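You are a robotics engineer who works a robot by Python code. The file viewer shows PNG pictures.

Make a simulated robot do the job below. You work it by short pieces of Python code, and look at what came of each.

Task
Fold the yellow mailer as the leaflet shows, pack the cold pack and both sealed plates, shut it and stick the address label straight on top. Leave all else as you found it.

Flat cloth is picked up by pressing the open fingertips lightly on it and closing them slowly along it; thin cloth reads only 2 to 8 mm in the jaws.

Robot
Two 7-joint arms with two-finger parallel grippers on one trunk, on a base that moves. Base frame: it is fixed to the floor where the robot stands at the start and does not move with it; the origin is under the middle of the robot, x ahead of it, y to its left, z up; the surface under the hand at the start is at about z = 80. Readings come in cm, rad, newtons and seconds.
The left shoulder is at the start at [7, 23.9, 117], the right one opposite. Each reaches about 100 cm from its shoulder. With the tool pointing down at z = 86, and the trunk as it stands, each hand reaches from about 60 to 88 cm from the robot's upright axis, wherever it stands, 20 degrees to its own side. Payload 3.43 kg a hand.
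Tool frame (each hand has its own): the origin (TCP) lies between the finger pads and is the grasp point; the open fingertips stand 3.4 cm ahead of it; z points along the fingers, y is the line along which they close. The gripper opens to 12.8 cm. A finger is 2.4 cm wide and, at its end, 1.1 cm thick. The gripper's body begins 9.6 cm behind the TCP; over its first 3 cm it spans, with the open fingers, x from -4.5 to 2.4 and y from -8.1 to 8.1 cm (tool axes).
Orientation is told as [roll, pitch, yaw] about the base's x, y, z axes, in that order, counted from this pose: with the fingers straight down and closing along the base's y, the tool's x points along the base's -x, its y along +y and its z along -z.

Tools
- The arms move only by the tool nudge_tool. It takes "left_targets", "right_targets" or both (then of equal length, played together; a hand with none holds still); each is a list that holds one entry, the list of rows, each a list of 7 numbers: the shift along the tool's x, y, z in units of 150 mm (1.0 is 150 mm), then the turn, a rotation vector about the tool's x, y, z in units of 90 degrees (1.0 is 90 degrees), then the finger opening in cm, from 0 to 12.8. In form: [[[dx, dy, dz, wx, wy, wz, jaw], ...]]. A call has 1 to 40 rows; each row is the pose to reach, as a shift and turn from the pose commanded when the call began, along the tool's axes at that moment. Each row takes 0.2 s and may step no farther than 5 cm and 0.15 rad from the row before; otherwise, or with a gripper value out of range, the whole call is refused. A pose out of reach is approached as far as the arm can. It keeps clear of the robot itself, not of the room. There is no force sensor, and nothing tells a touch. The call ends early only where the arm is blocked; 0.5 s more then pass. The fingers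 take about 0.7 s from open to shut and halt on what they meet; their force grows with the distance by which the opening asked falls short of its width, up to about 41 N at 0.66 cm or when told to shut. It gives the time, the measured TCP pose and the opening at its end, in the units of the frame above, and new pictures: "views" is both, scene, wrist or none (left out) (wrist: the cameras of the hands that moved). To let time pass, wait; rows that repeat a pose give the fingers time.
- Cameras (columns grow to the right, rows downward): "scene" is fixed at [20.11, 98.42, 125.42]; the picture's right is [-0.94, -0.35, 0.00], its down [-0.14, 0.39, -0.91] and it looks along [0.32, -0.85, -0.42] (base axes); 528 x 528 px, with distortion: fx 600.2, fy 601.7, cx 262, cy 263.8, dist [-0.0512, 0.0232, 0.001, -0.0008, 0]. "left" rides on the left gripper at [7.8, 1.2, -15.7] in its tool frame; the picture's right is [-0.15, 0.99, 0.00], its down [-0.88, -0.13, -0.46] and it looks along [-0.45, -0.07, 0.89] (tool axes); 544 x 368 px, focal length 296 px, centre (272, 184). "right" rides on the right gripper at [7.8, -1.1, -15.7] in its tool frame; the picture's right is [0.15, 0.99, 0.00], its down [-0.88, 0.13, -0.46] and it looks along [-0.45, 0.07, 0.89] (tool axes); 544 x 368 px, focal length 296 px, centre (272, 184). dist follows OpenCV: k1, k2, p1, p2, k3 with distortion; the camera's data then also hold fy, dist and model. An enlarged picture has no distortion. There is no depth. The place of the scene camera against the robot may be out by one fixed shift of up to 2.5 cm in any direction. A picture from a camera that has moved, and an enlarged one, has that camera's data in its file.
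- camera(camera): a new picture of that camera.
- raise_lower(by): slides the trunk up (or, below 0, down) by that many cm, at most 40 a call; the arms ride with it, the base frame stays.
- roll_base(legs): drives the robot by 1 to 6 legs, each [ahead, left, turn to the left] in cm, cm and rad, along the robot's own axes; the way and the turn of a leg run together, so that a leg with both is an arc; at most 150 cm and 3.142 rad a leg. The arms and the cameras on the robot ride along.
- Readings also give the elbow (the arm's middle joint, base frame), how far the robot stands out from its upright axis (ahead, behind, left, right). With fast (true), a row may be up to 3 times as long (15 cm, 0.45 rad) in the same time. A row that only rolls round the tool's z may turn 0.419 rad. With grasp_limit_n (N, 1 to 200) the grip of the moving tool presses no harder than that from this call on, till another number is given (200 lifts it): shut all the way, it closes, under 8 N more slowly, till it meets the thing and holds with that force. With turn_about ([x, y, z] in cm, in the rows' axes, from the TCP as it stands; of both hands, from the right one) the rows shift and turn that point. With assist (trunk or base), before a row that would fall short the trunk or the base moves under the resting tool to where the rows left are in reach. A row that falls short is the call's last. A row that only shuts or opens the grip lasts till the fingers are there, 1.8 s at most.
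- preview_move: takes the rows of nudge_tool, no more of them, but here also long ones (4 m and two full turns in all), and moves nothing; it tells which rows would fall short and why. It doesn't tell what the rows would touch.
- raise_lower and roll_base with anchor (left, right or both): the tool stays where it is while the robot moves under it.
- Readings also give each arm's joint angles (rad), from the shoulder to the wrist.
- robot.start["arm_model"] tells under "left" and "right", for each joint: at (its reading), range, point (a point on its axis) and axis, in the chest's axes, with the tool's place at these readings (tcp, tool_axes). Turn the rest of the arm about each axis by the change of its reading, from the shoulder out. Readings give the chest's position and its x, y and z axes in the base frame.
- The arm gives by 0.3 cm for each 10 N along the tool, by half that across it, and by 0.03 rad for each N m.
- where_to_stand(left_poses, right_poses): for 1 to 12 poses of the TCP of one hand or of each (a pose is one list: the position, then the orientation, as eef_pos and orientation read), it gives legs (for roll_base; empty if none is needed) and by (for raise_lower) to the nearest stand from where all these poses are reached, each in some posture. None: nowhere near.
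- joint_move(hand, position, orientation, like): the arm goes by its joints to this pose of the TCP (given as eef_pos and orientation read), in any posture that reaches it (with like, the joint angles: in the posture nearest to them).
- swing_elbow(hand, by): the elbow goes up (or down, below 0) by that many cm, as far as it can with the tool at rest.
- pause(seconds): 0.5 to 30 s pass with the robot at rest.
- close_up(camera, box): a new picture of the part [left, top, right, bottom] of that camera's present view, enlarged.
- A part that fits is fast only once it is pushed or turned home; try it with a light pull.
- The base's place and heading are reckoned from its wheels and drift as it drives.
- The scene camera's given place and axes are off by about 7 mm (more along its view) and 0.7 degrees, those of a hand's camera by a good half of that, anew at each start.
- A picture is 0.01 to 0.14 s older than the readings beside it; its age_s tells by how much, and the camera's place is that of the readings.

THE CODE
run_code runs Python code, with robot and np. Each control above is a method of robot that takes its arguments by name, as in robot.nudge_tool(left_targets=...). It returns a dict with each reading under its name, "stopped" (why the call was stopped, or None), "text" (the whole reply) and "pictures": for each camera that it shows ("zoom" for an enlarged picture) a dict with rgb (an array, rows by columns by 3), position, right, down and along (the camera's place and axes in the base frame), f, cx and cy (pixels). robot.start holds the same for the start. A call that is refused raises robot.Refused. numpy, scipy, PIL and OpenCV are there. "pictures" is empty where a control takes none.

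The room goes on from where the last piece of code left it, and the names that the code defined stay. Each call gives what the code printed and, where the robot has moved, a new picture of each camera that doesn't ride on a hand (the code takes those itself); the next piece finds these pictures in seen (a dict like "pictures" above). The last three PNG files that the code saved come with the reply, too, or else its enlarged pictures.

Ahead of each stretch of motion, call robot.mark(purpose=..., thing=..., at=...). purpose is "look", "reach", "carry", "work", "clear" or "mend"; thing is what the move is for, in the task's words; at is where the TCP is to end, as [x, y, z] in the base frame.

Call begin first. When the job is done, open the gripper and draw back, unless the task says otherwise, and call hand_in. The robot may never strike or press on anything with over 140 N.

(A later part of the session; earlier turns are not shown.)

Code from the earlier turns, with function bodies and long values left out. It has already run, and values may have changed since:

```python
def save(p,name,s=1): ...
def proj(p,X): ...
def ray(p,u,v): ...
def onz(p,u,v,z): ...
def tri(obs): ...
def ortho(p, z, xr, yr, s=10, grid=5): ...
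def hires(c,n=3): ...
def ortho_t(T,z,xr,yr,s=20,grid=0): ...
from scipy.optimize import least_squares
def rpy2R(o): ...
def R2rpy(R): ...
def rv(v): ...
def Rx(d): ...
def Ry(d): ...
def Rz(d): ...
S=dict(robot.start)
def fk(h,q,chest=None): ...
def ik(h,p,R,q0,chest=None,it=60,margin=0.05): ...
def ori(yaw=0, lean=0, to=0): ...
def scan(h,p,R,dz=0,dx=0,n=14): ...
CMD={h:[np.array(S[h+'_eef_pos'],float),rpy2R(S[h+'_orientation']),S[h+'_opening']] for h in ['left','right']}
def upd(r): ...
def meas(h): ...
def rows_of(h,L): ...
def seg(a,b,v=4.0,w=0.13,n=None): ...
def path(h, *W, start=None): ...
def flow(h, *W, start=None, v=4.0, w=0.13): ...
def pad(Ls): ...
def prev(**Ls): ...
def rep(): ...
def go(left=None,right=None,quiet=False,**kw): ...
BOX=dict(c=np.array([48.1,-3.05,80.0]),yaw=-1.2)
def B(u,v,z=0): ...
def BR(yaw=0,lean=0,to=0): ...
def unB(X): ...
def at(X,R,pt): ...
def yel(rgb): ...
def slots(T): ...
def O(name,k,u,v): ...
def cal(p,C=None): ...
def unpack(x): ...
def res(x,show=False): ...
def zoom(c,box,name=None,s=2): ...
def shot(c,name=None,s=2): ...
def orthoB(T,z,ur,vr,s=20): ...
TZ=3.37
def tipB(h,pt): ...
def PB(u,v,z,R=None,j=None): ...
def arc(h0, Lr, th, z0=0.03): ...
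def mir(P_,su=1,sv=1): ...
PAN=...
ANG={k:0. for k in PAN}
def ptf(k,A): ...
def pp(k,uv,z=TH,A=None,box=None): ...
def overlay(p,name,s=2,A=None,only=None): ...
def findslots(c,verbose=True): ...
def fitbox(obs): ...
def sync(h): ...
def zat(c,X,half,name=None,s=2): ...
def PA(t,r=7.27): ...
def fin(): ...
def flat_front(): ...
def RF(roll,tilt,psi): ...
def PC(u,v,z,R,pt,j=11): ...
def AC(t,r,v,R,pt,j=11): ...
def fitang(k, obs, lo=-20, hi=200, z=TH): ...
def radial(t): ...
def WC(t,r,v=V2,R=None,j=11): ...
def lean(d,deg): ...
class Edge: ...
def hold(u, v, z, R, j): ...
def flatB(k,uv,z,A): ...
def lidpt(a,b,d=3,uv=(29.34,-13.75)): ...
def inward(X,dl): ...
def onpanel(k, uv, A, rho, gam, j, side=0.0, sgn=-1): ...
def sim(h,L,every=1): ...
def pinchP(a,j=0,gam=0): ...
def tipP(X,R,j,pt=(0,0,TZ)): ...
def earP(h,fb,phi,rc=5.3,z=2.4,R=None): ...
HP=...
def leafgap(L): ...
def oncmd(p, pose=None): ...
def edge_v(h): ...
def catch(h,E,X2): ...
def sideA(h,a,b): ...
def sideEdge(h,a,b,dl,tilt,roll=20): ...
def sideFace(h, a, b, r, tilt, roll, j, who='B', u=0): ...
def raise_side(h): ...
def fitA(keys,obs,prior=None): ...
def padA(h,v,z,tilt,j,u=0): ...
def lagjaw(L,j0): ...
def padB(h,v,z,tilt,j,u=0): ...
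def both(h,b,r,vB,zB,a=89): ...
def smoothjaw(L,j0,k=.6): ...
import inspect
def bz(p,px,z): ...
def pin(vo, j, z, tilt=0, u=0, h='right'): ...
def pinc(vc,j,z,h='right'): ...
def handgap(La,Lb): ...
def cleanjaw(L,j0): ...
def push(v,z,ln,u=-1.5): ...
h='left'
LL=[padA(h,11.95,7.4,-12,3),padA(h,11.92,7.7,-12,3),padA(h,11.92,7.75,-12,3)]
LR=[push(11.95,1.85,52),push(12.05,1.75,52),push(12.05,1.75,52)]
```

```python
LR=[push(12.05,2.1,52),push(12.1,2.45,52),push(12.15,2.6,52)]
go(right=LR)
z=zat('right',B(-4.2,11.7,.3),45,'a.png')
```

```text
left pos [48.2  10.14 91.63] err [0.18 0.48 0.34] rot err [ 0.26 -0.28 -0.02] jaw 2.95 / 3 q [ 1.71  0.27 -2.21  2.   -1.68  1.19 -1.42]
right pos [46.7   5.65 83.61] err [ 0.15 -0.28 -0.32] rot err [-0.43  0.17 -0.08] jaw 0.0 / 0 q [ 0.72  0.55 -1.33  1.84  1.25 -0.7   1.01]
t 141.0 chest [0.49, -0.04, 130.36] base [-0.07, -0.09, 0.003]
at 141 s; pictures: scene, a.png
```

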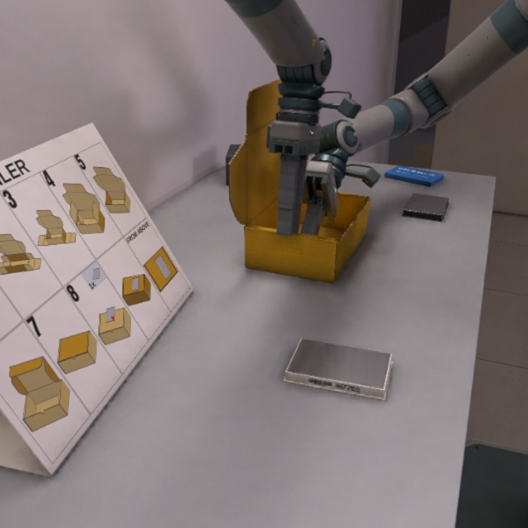

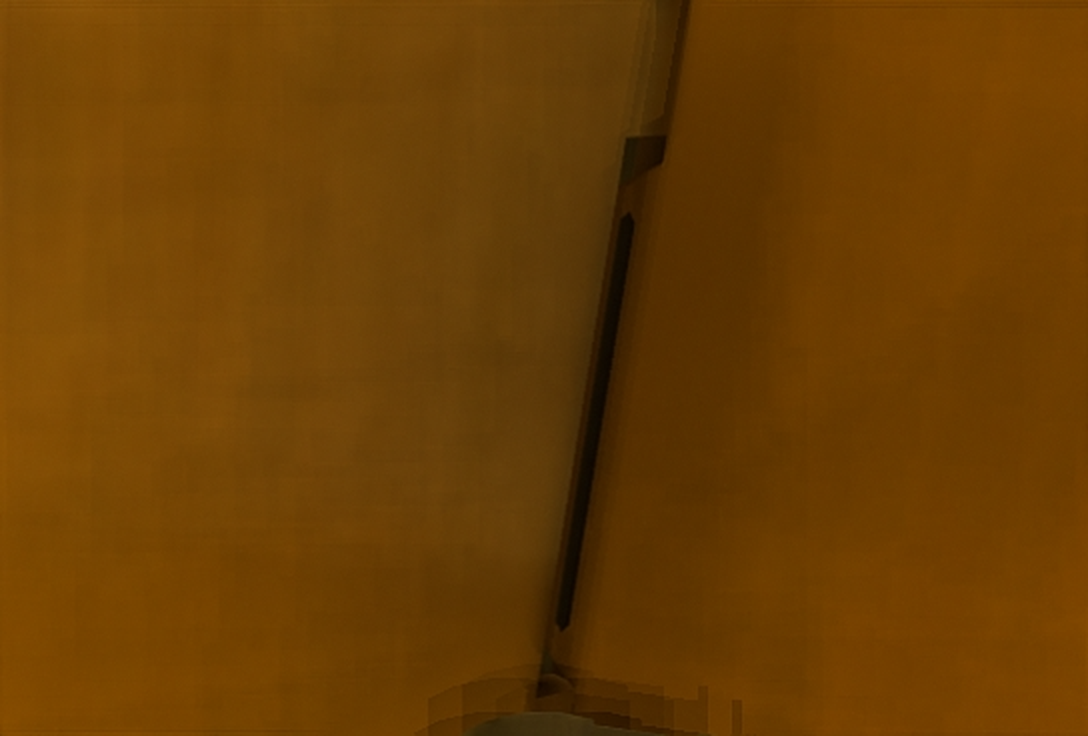

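```python
h='left'
LL=[padA(h,12.0,7.3,-12,3),padA(h,12.1,6.9,-12,3),padA(h,12.25,6.7,-12,3),padA(h,12.3,6.7,-12,3),padA(h,12.3,6.7,-12,3)]
LR=[push(12.2,2.4,52),push(12.2,2.1,52),push(12.1,1.9,52),push(11.6,2.0,52),push(10.6,2.5,52)]
go(left=LL,right=LR)
z=zat('right',B(-4.2,11.7,.3),45,'a.png'); z2=zat('scene',B(0,11,6),50,'b.png')
```

```text
left pos [48.03 10.12 90.31] err [0.01 0.08 0.07] rot err [-0.25 -0.12 -0.02] jaw 3.04 / 3 q [ 1.68  0.27 -2.21  1.99 -1.7   1.17 -1.42]
right pos [46.56  4.39 83.81] err [ 0.    0.01 -0.02] rot err [0.08 0.06 0.03] jaw 0.0 / 0 q [ 0.72  0.57 -1.33  1.86  1.28 -0.7   0.98]
t 143.2 chest [0.51, -0.05, 130.38] base [-0.07, -0.1, 0.003]
at 143 s; pictures: scene, a.png, b.png
```

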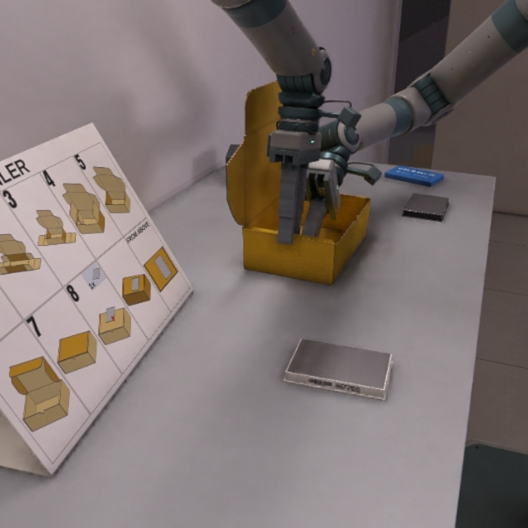

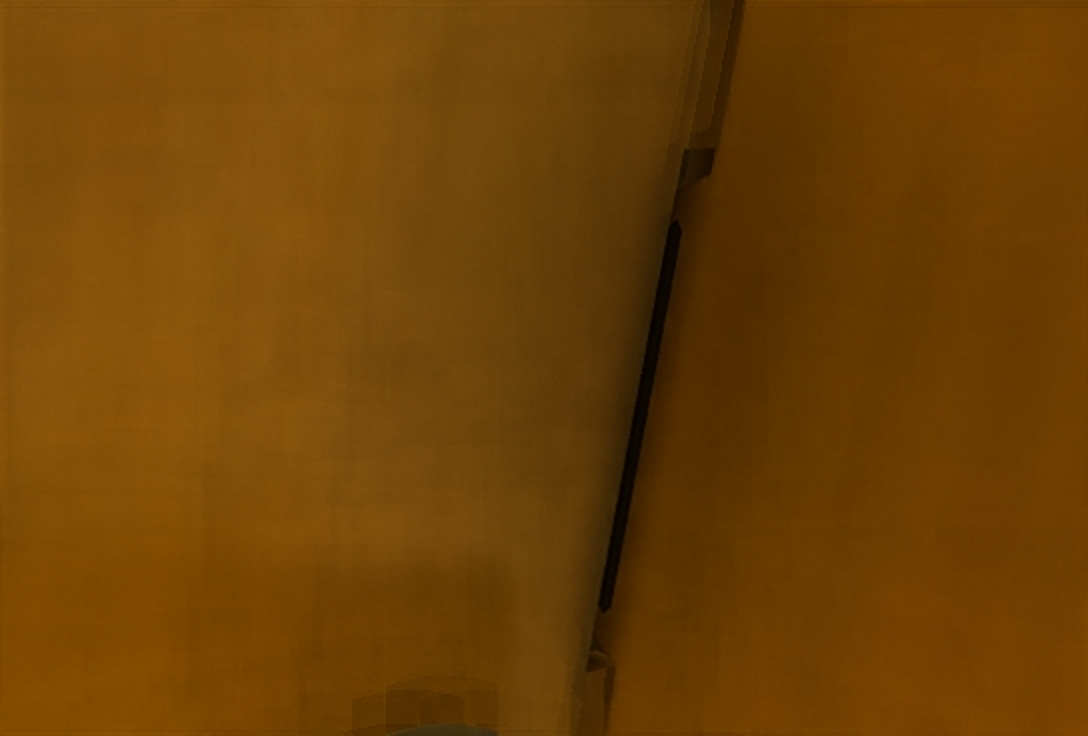

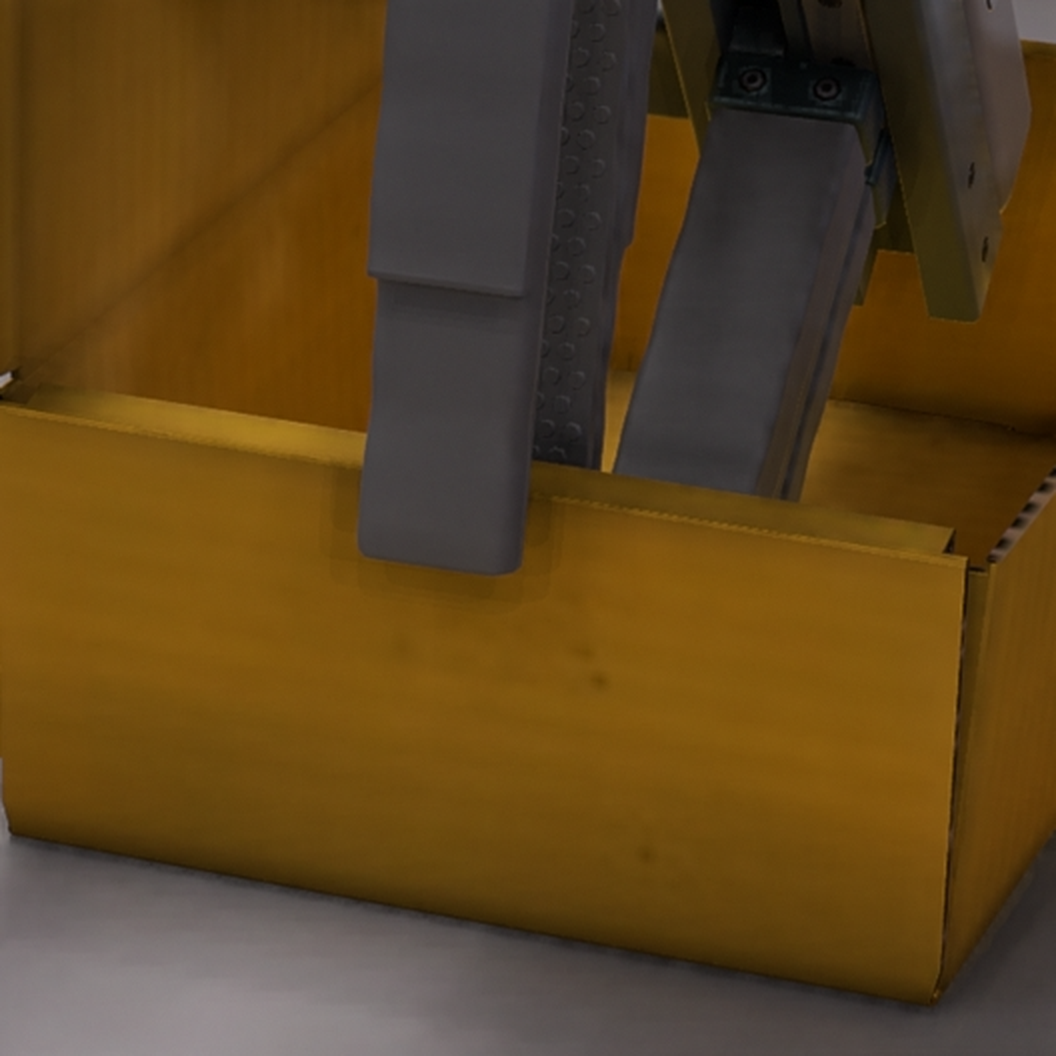

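```python
ANG.update(sL=90,pL=84,iL=96)
p2=shot('left'); overlay(p2,'a.png',only=['base','front','pL','pR','sL']); zl=zat('left',B(-7,12.5,7.8),60,'b.png'); zs=zat('scene',B(0,3,8),100,'c.png')
```

```text
at 143 s; pictures: a.png, b.png, c.png
```

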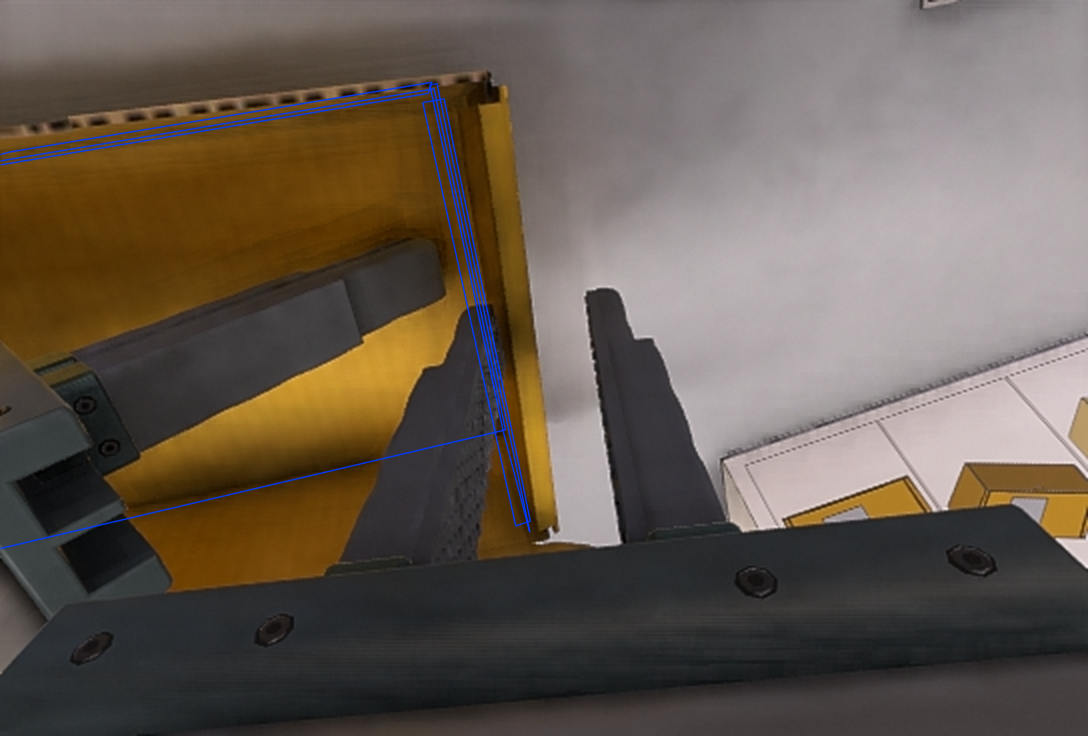

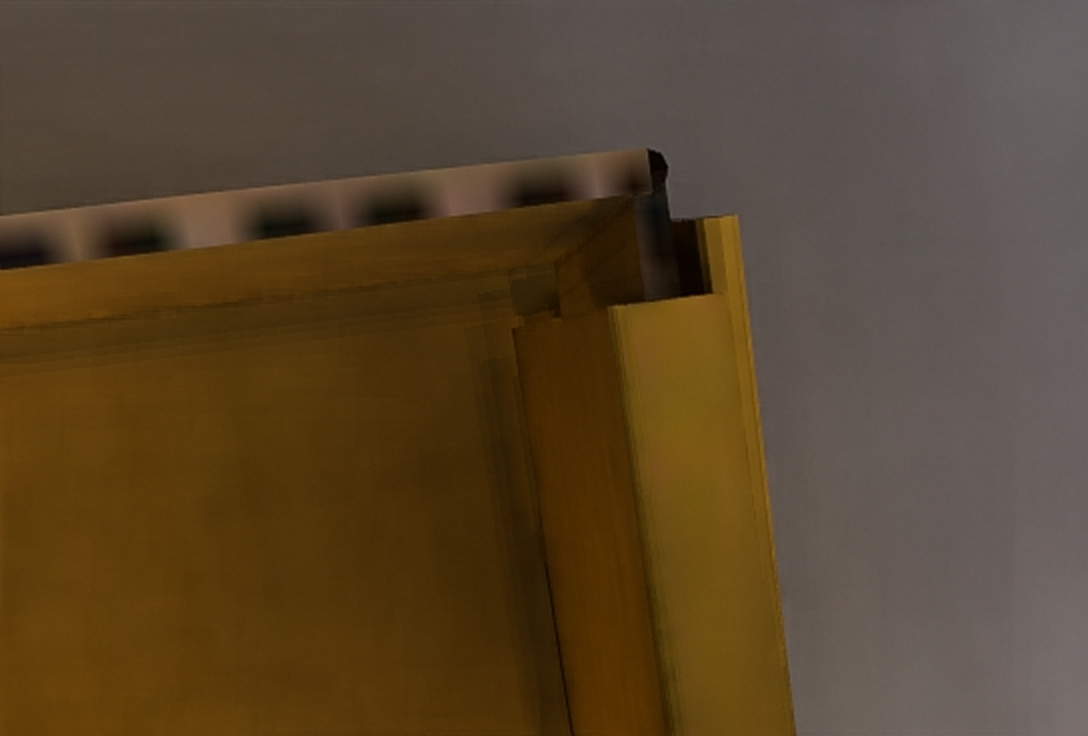

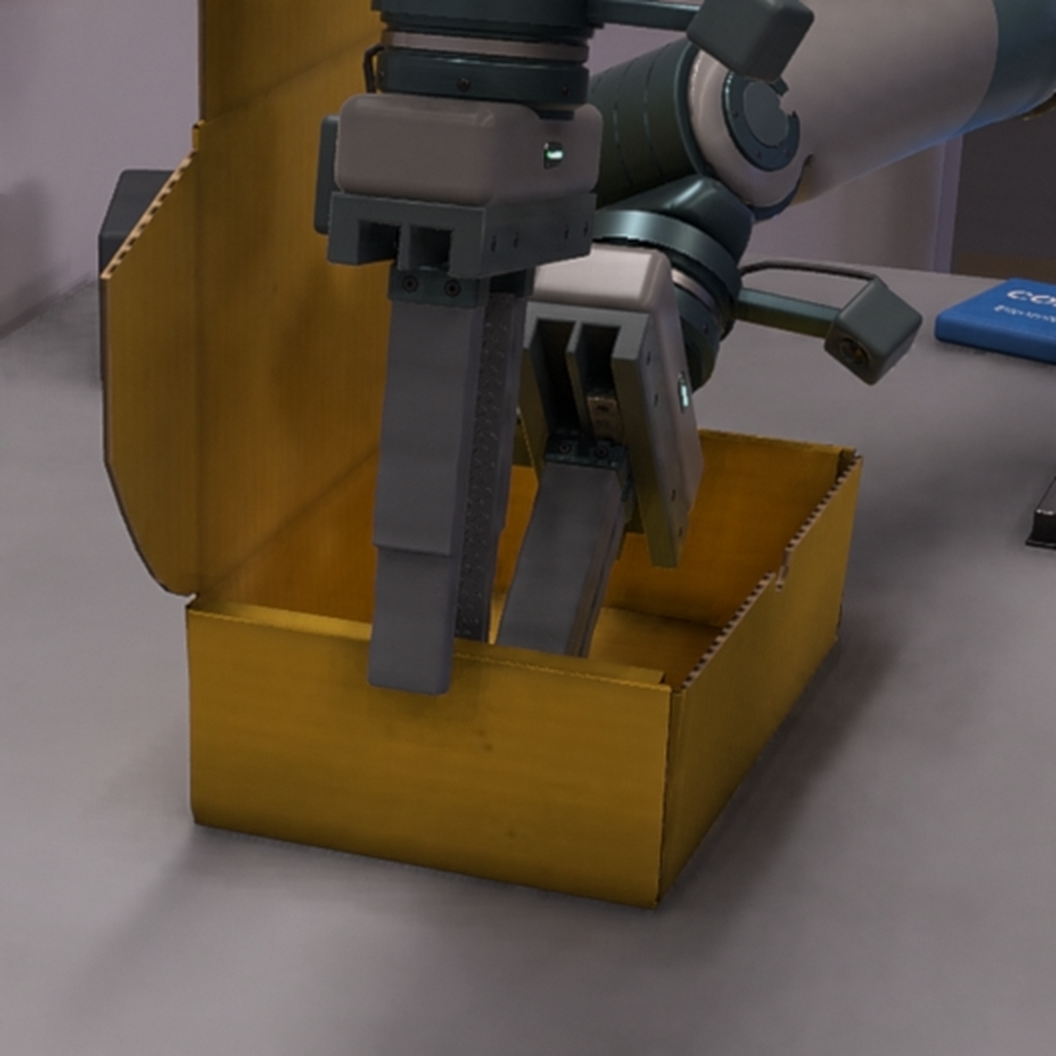

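```python
def fitB(obs,keys=(),apply=True,prior=None):
    def f(x):
        box={'c':np.r_[x[:2],BOX['c'][2]],'yaw':x[2]}; A=dict(ANG); A.update(zip(keys,x[3:]))
        r=[(proj(p,pp(k,uvz[:2],uvz[2],A,box)[0])*2-px)/p['f']*np.linalg.norm(p['position']-pp(k,uvz[:2],uvz[2],A,box)[0])/2*(0.5 if p.get('cam')=='scene' else 1) for p,k,uvz,px in obs]
        return np.r_[np.ravel(r),prior(A) if prior else []]
    s=least_squares(f,np.r_[BOX['c'][:2],BOX['yaw'],[ANG[k] for k in keys]]); print(s.x.round(2),'res cm',s.fun.round(2))
    if apply: BOX['c'][:2]=s.x[:2]; BOX['yaw']=s.x[2]; ANG.update(zip(keys,s.x[3:]))
ANG['sL']=89
obs=[(p2,'sL',(-8.03,19.7,0),(508,85)),(p2,'sL',(8.03,19.7,0),(559,528)),(zl,'sL',(-8.03,19.7,0),(738,215)),
(zs,'sL',(-8.03,19.7,0),(668,686)),(zs,'sL',(8.03,19.7,0),(189,609)),(zs,'sR',(-8.03,-19.7,0),(856,451))]
fitB(obs)
overlay(p2,'a.png',only=['front','pL','sL','back']); overlay(zs,'b.png')
print(bz(zl,(608,308),7.95),bz(zl,(668,735),7.95),unB(CMD['left'][0]))
```

```text
[47.85 -1.86 -2.17] res cm [-0.02 -0.    0.03  0.08  0.02 -0.01  0.05  0.03  0.02  0.01  0.01 -0.05]
[-7.6  11.4   7.95] [-5.04 11.41  7.95] [-0.29 11.9  10.31]
at 143 s; pictures: a.png, b.png
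```

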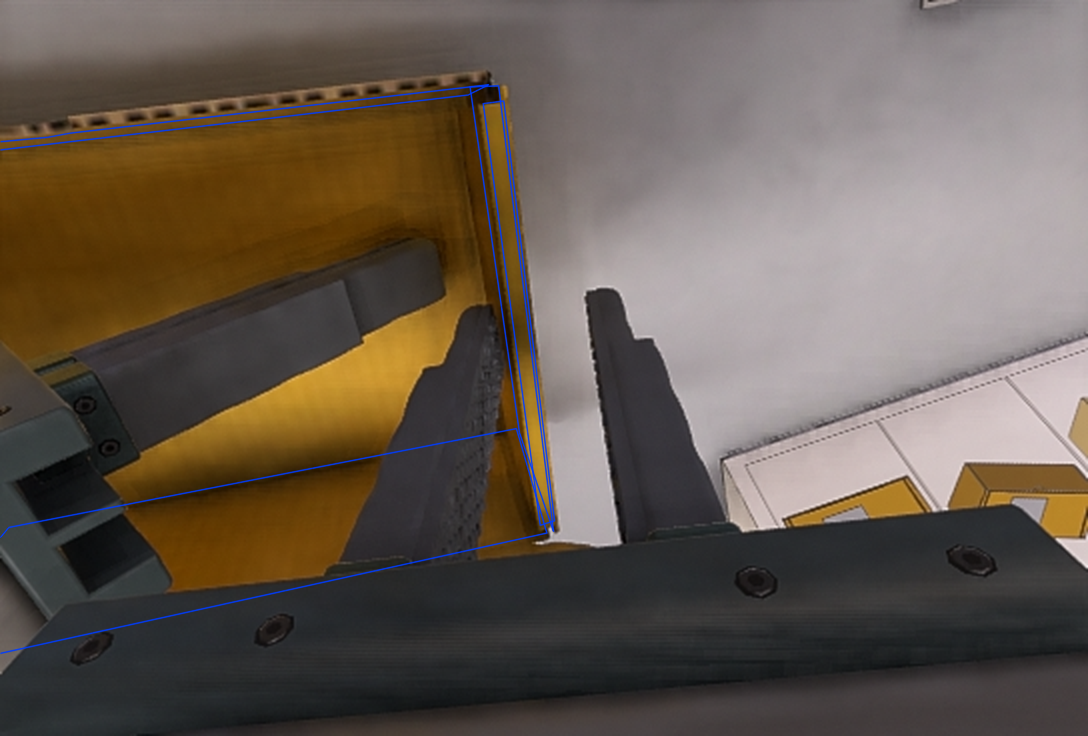

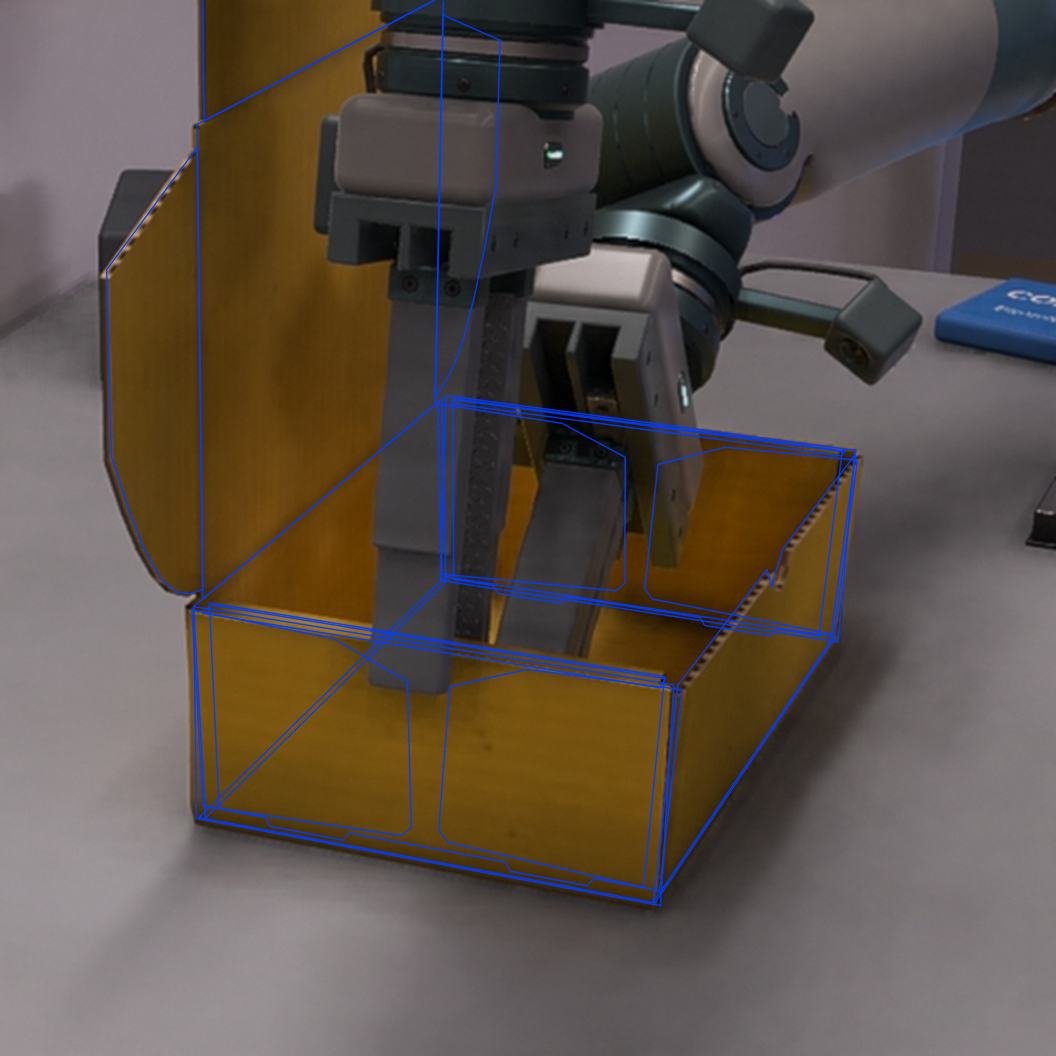

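```python
h='left'
W=[padA(h,10.85,8.5,-12,3),padA(h,11.4,9.0,-12,3),padA(h,11.95,8.5,-12,3),padA(h,11.95,7.7,-12,3),padA(h,12.03,7.0,-12,3),padA(h,12.05,6.65,-12,3)]
robot.mark(purpose='work',thing='left inner wall tabs into the slots',at=W[-1][0].tolist())
go(left=path(h,*W))
z=zat('right',B(-4.2,11.4,.3),45,'a.png'); zl=zat('left',B(-5,11.4,2),45,'b.png')
```

```text
left pos [48.39 10.84 91.36] err [ 0.05 -0.11  1.17] rot err [-0.83 -0.08 -0.06] jaw 2.96 / 3.0 q [ 1.7   0.29 -2.22  2.   -1.71  1.16 -1.48]
right pos [46.52  4.39 83.74] err [-0.04  0.01 -0.09] rot err [0.02 0.   0.15] jaw 0.0 / 0 q [ 0.71  0.57 -1.33  1.84  1.29 -0.69  0.96]
t 144.7 chest [0.11, -0.03, 130.65] base [-0.07, -0.1, 0.003]
at 145 s; pictures: scene, a.png, b.png
```

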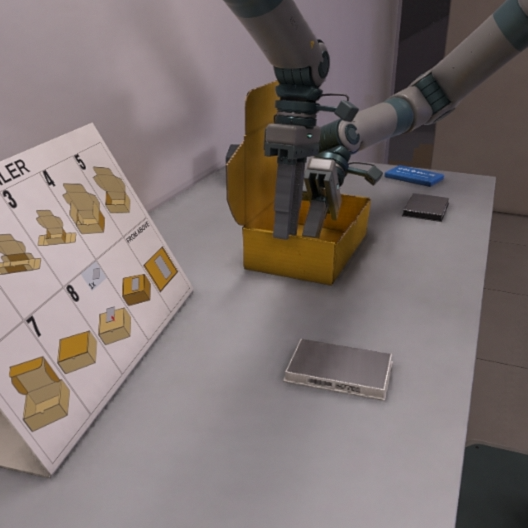

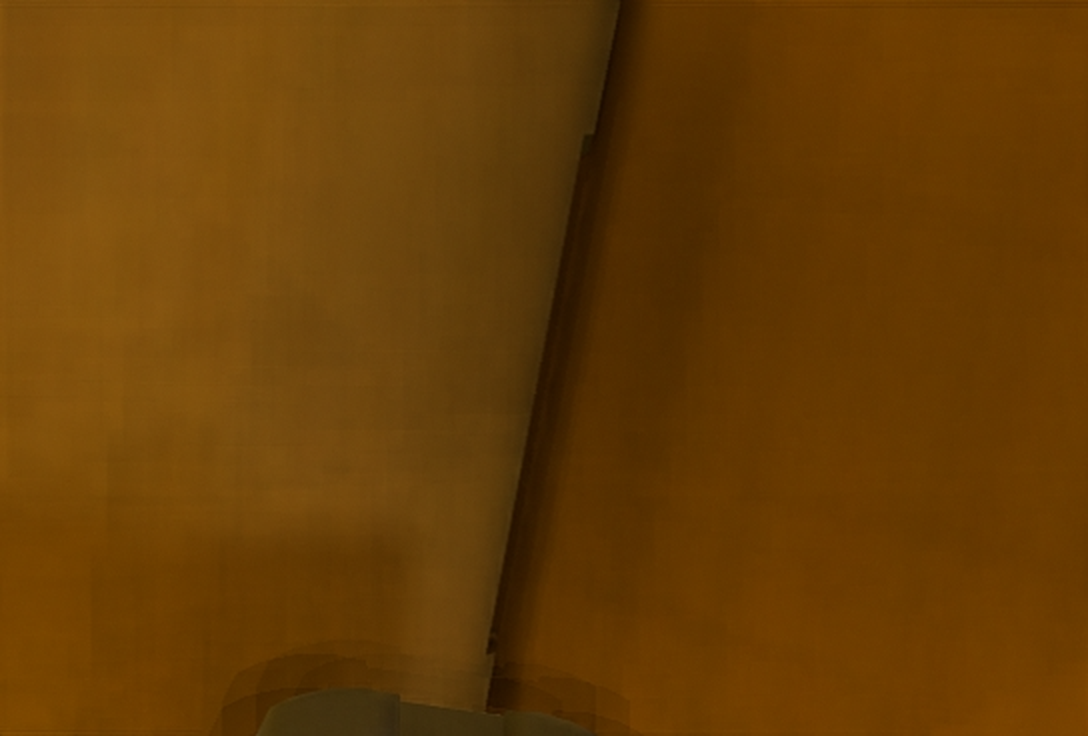

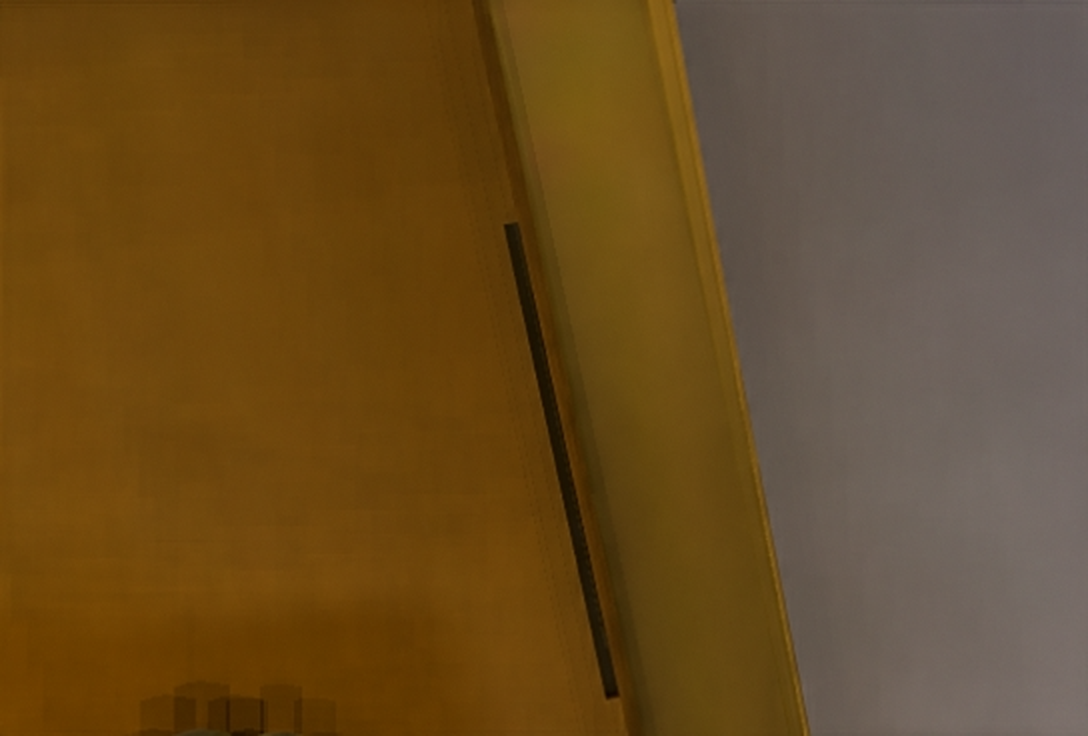

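```python
h='left'
W=[padA(h,12.0,8.4,-11,3),padA(h,13.0,11,-5,3)]
robot.mark(purpose='clear',thing='left side wall of the mailer',at=W[-1][0].tolist())
go(left=path(h,*W))
z=zat('right',B(-4.2,11.4,.3),45,'a.png'); zl=zat('left',B(-4.2,-11.4,.3),45,'b.png'); p2=shot('left','c.png')
```

```text
left pos [48.44 12.26 94.45] err [ 0.05 -0.07  0.03] rot err [-0.26 -0.39 -0.01] jaw 3.05 / 3.0 q [ 1.75  0.42 -2.19  2.09 -1.71  1.11 -1.52]
right pos [46.59  4.36 83.67] err [ 0.03 -0.02 -0.16] rot err [0.02 0.06 0.03] jaw 0.0 / 0 q [ 0.71  0.57 -1.33  1.85  1.29 -0.69  0.97]
t 145.8 chest [0.57, -0.17, 130.56] base [-0.08, -0.1, 0.003]
at 146 s; pictures: scene, a.png, b.png, c.png
```

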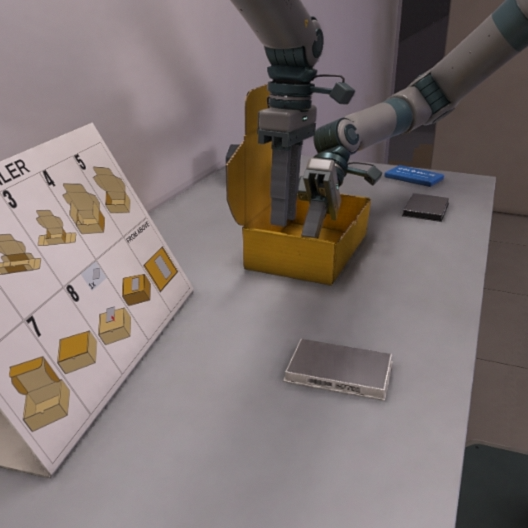

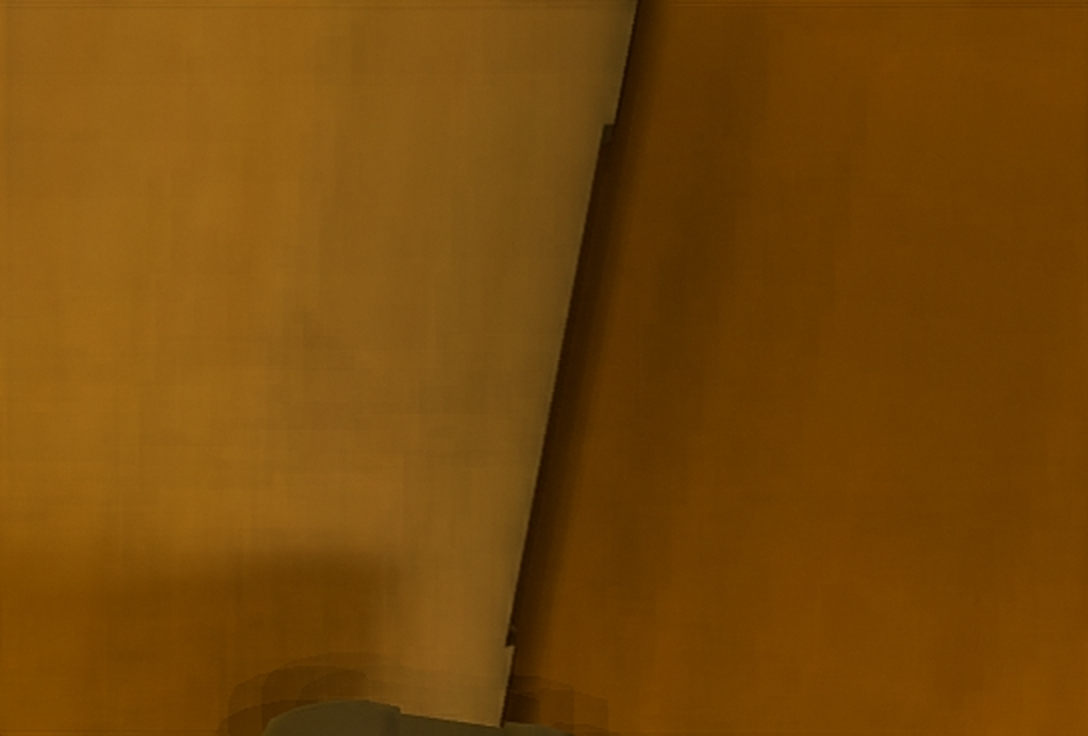

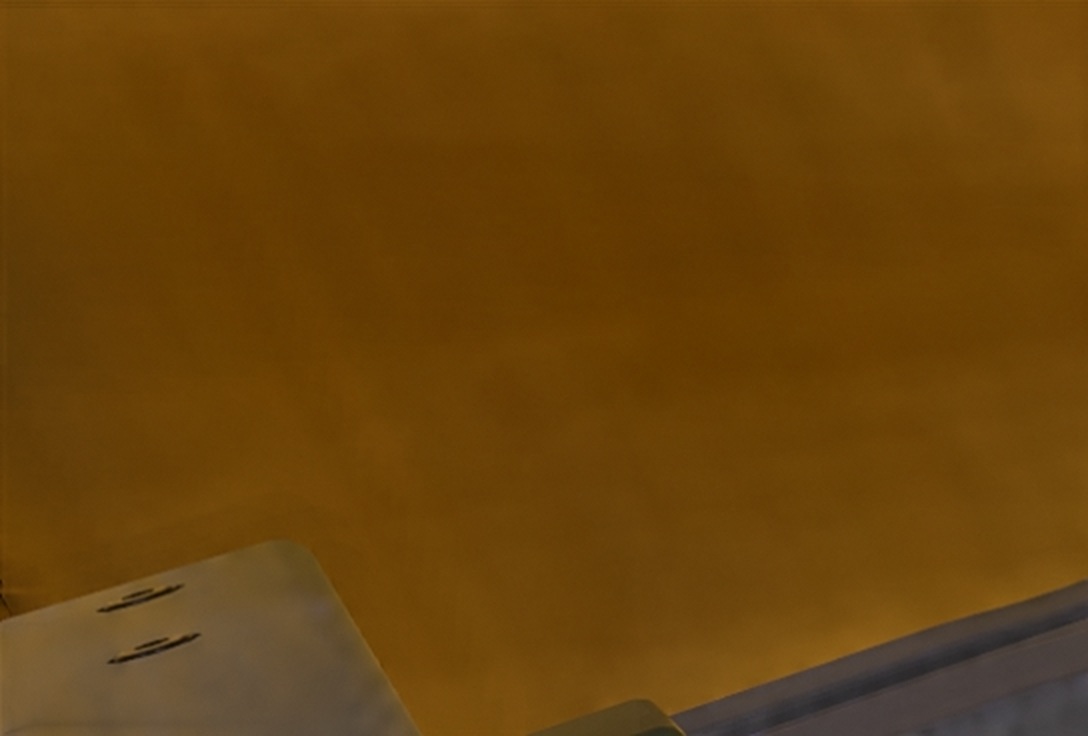

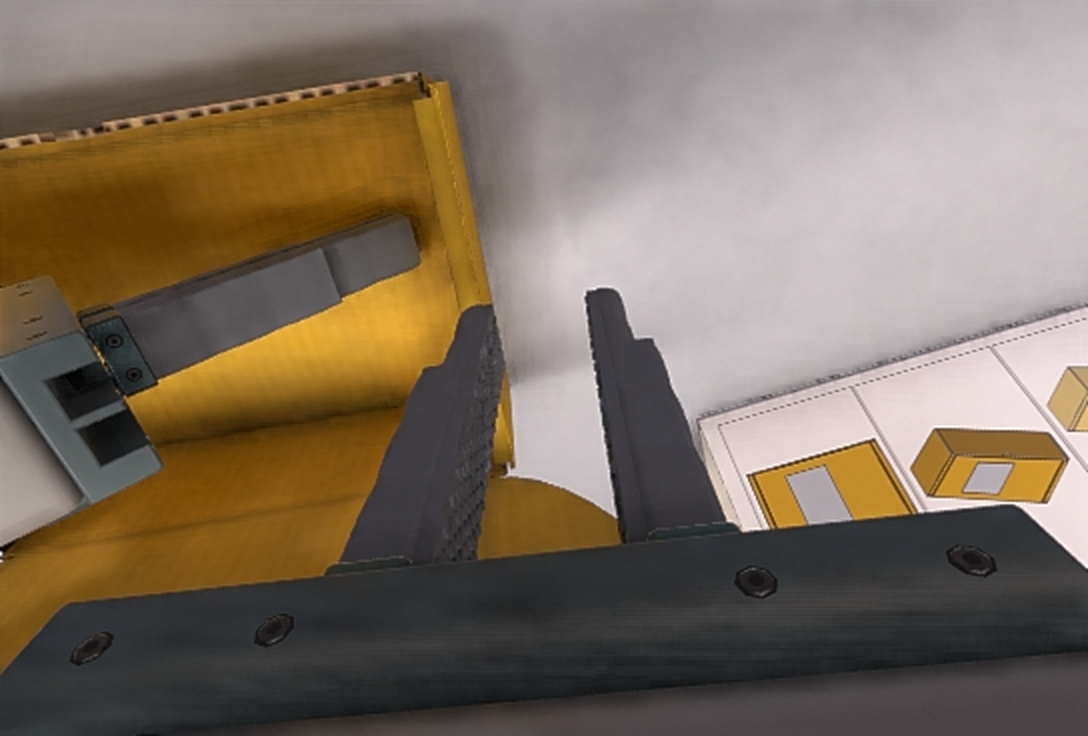

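```python
ANG.update(sL=90,pL=90,iL=90)
zw=zoom('scene',[274,306,402,434],'a.png'); zb=zoom('scene',[370,140,470,240],'b.png')
print(PAN['dL'][3]); print(PAN['tuck'][3]); print(PAN['lid'][3]); print(PAN['front'][3])
```

```text
[(15.75, 11.05), (15.95, 12.0), (16.4, 13.1), (17.2, 14.2), (18.6, 15.4), (20.3, 16.5), (22.4, 17.62), (28.1, 17.62), (30.25, 11.05)]
[(30.95, -10.5), (36.3, -10.5), (37.35, -10.05), (37.8, -9), (37.8, 9), (37.35, 10.05), (36.3, 10.5), (30.95, 10.5)]
[(15.42, -11.05), (30.95, -11.05), (30.95, 11.05), (15.42, 11.05)]
[(-7.88, -11.8), (-15.42, -11.8), (-15.42, -1.05), (-14.4, 0), (-15.42, 1.05), (-15.42, 11.8), (-7.88, 11.8)]
at 146 s; pictures: a.png, b.png
```

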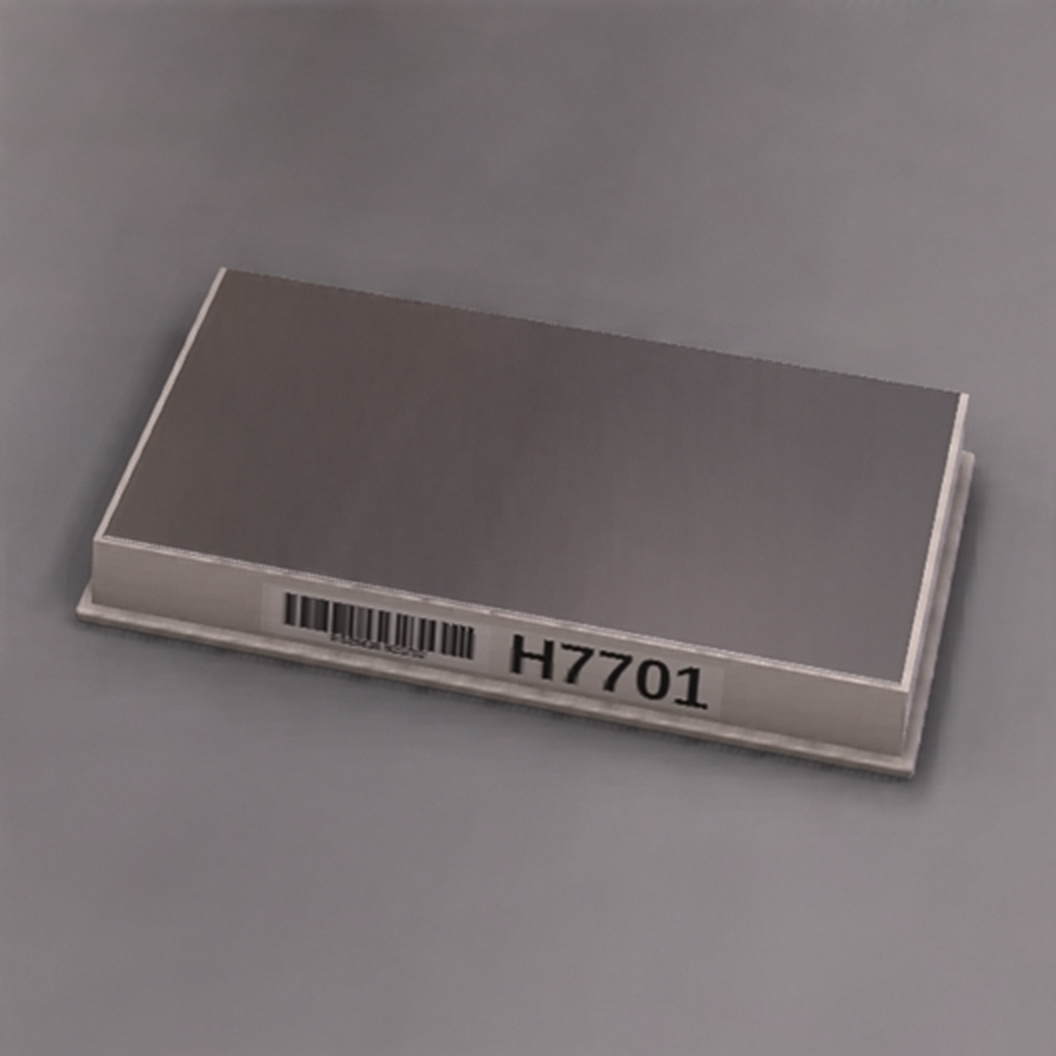

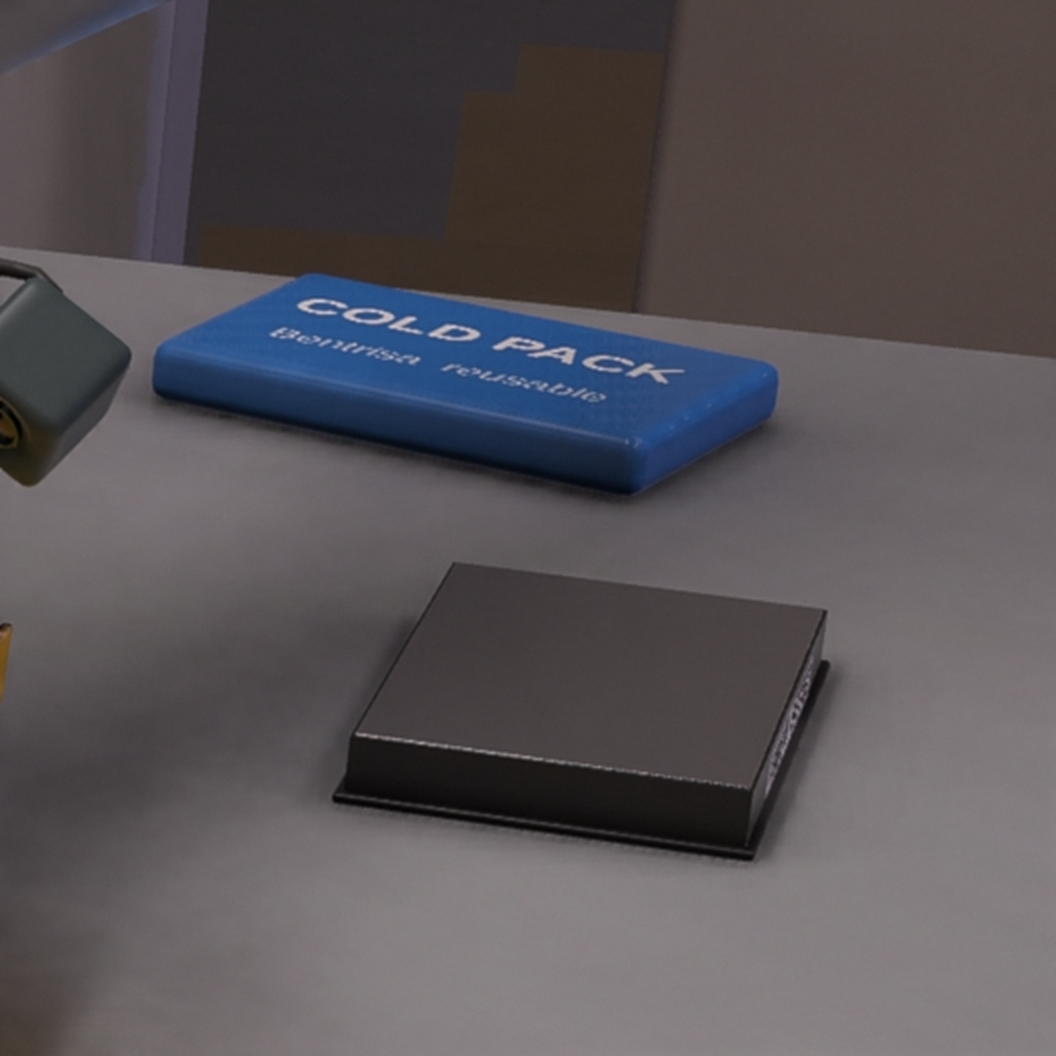

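```python
ZT=79.93
def fitrect(obs,x0,fix={}):
    # obs: (pic,(sx,sy),level,px); level 't' top, 'b' bottom, 'f' flange bottom
    names=['x','y','yaw','L','W','H','zt']; free=[n for n in names if n not in fix]
    def pt(d,s,lv):
        l,w,z={'t':(d['L'],d['W'],d['H']),'b':(d['L'],d['W'],0),'f':(12.78,8.55,0)}[lv]
        return np.r_[d['x'],d['y'],d['zt']]+Rz(d['yaw'])@[s[0]*l/2,s[1]*w/2,z]
    def f(x):
        d=dict(zip(free,x)); d.update(fix)
        return np.ravel([(proj(p,pt(d,s,lv))*2-px)/2/p['f']*np.linalg.norm(p['position']-pt(d,s,lv)) for p,s,lv,px in obs])
    d0=dict(zip(names,x0)); r=least_squares(f,[d0[n] for n in free]); d=dict(zip(free,r.x)); d.update(fix); print({k:round(float(v),2) for k,v in d.items()},r.fun.round(2)); return d
ow=[(zw,(1,-1),'t',(221,267)),(zw,(-1,-1),'t',(968,394)),(zw,(-1,1),'t',(908,689)),(zw,(1,1),'t',(94,539)),(zw,(1,1),'f',(77,618)),(zw,(-1,1),'f',(912,778))]
PW=fitrect(ow,[33,33,0,12.3,8.1,1.44,ZT],{'zt':ZT})
ob=[(zb,(-1,-1),'t',(454,563)),(zb,(-1,1),'t',(827,611)),(zb,(1,1),'t',(750,788)),(zb,(1,-1),'t',(352,736)),(zb,(1,-1),'f',(333,802)),(zb,(1,1),'f',(752,860))]
PB=fitrect(ob,[30,-32,90,12.3,8.1,1.44,ZT],{'zt':ZT})
oc=[(zb,(1,-1),'t',(306,271)),(zb,(-1,-1),'t',(786,364)),(zb,(-1,1),'t',(636,441)),(zb,(1,1),'t',(148,346)),(zb,(1,1),'b',(147,398)),(zb,(-1,1),'b',(632,497)),(zb,(-1,-1),'b',(781,416))]
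PC=fitrect(oc,[36,-55,0,13,8,1.5,ZT],{'zt':ZT})
```

```text
{'x': 33.46, 'y': 33.77, 'yaw': 3.1, 'L': 12.33, 'W': 8.1, 'H': 1.37, 'zt': 79.93} [ 0.   -0.   -0.   -0.    0.01  0.01  0.01 -0.01 -0.04 -0.    0.02 -0.  ]
{'x': 29.8, 'y': -33.22, 'yaw': 87.59, 'L': 12.21, 'W': 8.06, 'H': 1.4, 'zt': 79.93} [ 0.01 -0.   -0.02 -0.01  0.03  0.04  0.01 -0.03 -0.05 -0.03  0.01  0.02]
{'x': 35.45, 'y': -56.41, 'yaw': -18.02, 'L': 12.92, 'W': 8.66, 'H': 1.33, 'zt': 79.93} [ 0.06 -0.01 -0.01 -0.02  0.07  0.09  0.03 -0.04 -0.07 -0.04 -0.    0.04 -0.08 -0.02]
at 146 s; pictures: none, as the robot has not moved
```

```python
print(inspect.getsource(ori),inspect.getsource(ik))
for h in ('left','right'):
    print(h,[np.round(j['range'],2).tolist() for j in robot.start['arm_model'][h]['joints']] if 'joints' in robot.start['arm_model'][h] else robot.start['arm_model'][h].keys())
def tryp(h,p,R,q=None):
    q=np.array(S[h+'_joint angles']) if q is None else q
    L=path(h,(p,R,10))
    for pp_,R_,j in L: q,e,el=ik(h,pp_,R_,q,margin=0.02)
    print(h,np.round(p,1),'err %.2f'%e,q.round(2),el.round(0))
for z in (3.6,8,13):
    tryp('left',np.array([33.46,33.77,ZT+z]),ori(3.1,0,0))
    tryp('right',np.array([29.8,-33.2,ZT+z]),ori(87.6,0,0))
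    tryp('right',np.array([35.45,-56.4,ZT+z]),ori(-18,0,0))
```

```text
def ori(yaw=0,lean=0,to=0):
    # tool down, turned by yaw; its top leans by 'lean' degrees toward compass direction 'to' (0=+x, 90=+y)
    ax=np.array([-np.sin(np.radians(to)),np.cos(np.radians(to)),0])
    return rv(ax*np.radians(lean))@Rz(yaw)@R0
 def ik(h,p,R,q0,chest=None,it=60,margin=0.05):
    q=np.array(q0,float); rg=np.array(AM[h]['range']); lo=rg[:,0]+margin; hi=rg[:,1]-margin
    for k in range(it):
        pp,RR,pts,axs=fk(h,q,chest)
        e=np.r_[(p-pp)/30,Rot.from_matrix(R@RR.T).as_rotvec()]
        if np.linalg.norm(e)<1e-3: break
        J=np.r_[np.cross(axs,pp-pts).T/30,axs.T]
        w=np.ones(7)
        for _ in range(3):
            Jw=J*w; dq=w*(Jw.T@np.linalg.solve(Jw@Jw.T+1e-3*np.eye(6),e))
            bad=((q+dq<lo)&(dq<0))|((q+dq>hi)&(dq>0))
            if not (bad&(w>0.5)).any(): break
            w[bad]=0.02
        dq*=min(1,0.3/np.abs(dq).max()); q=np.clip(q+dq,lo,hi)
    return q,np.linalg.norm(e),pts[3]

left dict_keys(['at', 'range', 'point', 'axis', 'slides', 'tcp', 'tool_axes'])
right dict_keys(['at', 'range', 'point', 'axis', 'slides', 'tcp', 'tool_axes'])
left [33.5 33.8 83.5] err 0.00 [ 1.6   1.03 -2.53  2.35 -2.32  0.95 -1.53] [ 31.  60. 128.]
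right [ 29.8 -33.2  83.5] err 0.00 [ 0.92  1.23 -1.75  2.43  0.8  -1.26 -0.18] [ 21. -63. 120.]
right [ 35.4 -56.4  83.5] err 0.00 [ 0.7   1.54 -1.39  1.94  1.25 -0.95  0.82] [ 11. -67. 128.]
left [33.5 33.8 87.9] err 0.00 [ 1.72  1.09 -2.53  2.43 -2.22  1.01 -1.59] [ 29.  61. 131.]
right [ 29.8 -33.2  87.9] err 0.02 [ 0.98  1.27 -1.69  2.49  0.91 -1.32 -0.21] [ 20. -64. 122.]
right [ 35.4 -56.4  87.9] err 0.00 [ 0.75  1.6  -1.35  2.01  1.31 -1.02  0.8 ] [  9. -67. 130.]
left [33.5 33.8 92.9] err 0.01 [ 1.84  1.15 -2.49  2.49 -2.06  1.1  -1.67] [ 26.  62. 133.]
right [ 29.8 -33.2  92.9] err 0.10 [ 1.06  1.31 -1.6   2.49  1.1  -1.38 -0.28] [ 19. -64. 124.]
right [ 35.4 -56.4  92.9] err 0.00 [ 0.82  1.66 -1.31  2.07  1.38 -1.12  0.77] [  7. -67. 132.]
at 146 s; pictures: none, as the robot has not moved
```

```python
RW=ori(PW['yaw'],0,0)
hovW=(np.array([PW['x'],PW['y'],ZT+7.5]),RW,11)
LL=flow('left',(np.array([43,22,ZT+13.5]),ori(1,0,0),7),(np.array([36,31,ZT+10.5]),RW,11),hovW,v=3)
h='right'
LR=flow('right',hold(-1.2,5,4.0,BR(0,40,-90),0),hold(-.6,-1,7.5,BR(0,22,-90),0),hold(0,-7.5,9.8,BR(0,2,-90),1.5),padA(h,-11.7,9.6,-11,3),padA(h,-11.95,8.8,-12,3),v=3.5)
print(len(LL),len(LR),handgap(LL,LR),leafgap(LL))
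for p,R,j in LR:
    X=unB(p+HP@R.T); print(unB(p+R@[0,0,TZ]).round(1),round(j,1),np.hypot(X[:,1]+11.7,np.maximum(X[:,2]-8,0)).min().round(1))
prev(left=LL,right=LR)
```

```text
10 9 [9.6, 11.4, 14.1, 16.9, 19.6, 22.5, 25.8, 29.4, 31.7, 33.6] 16.672790660775462
[-1.4  6.6  3.5] 0.0 3.9
[-1.1  4.3  5. ] 0.0 4.2
[-0.9  1.8  6.4] 0.0 6.4
[-0.6 -0.6  7.6] 0.0 9.0
[-0.4 -2.9  8.6] 0.5 7.7
[-0.1 -5.2  9.5] 1.0 5.6
[ 0.  -7.8  9.9] 1.6 3.4
[  0.  -11.4   9.9] 2.4 2.1
[ -0.  -13.4   9.1] 3.0 1.1
preview 10 every row is in reach
at 146 s; pictures: scene
```

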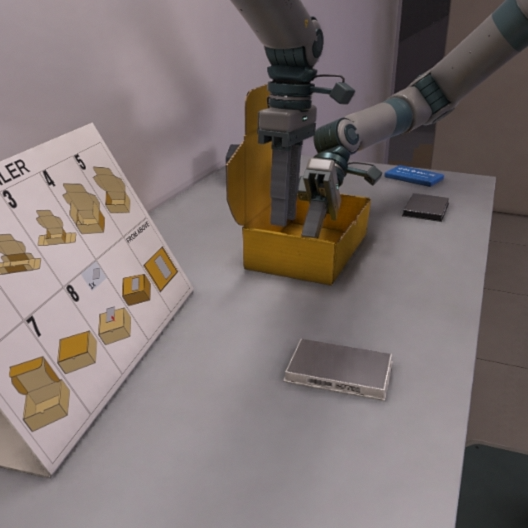

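```python
robot.mark(purpose='reach',thing='right side wall of the mailer',at=LR[-1][0].tolist())
go(left=LL,right=LR)
p3=shot('right'); overlay(p3,'a.png',only=['front','pR','sR']); zr=zat('right',B(-5,-11.4,5),70,'b.png'); pl=shot('left','c.png')
```

```text
left pos [33.51 34.01 87.28] err [ 0.05  0.24 -0.15] rot err [-0.32 -0.42 -0.01] jaw 10.95 / 11.0 q [ 1.43  1.21 -2.15  2.43 -2.19  1.16 -1.72]
right pos [ 47.42 -14.57  92.25] err [ 0.05 -0.   -0.09] rot err [-0.26  0.07 -0.06] jaw 2.97 / 3.0 q [ 1.23  0.54 -1.58  2.08  1.22 -1.76  1.58]
t 149.5 chest [0.52, 0.21, 130.15] base [-0.07, -0.1, 0.003]
at 150 s; pictures: scene, a.png, b.png, c.png
```

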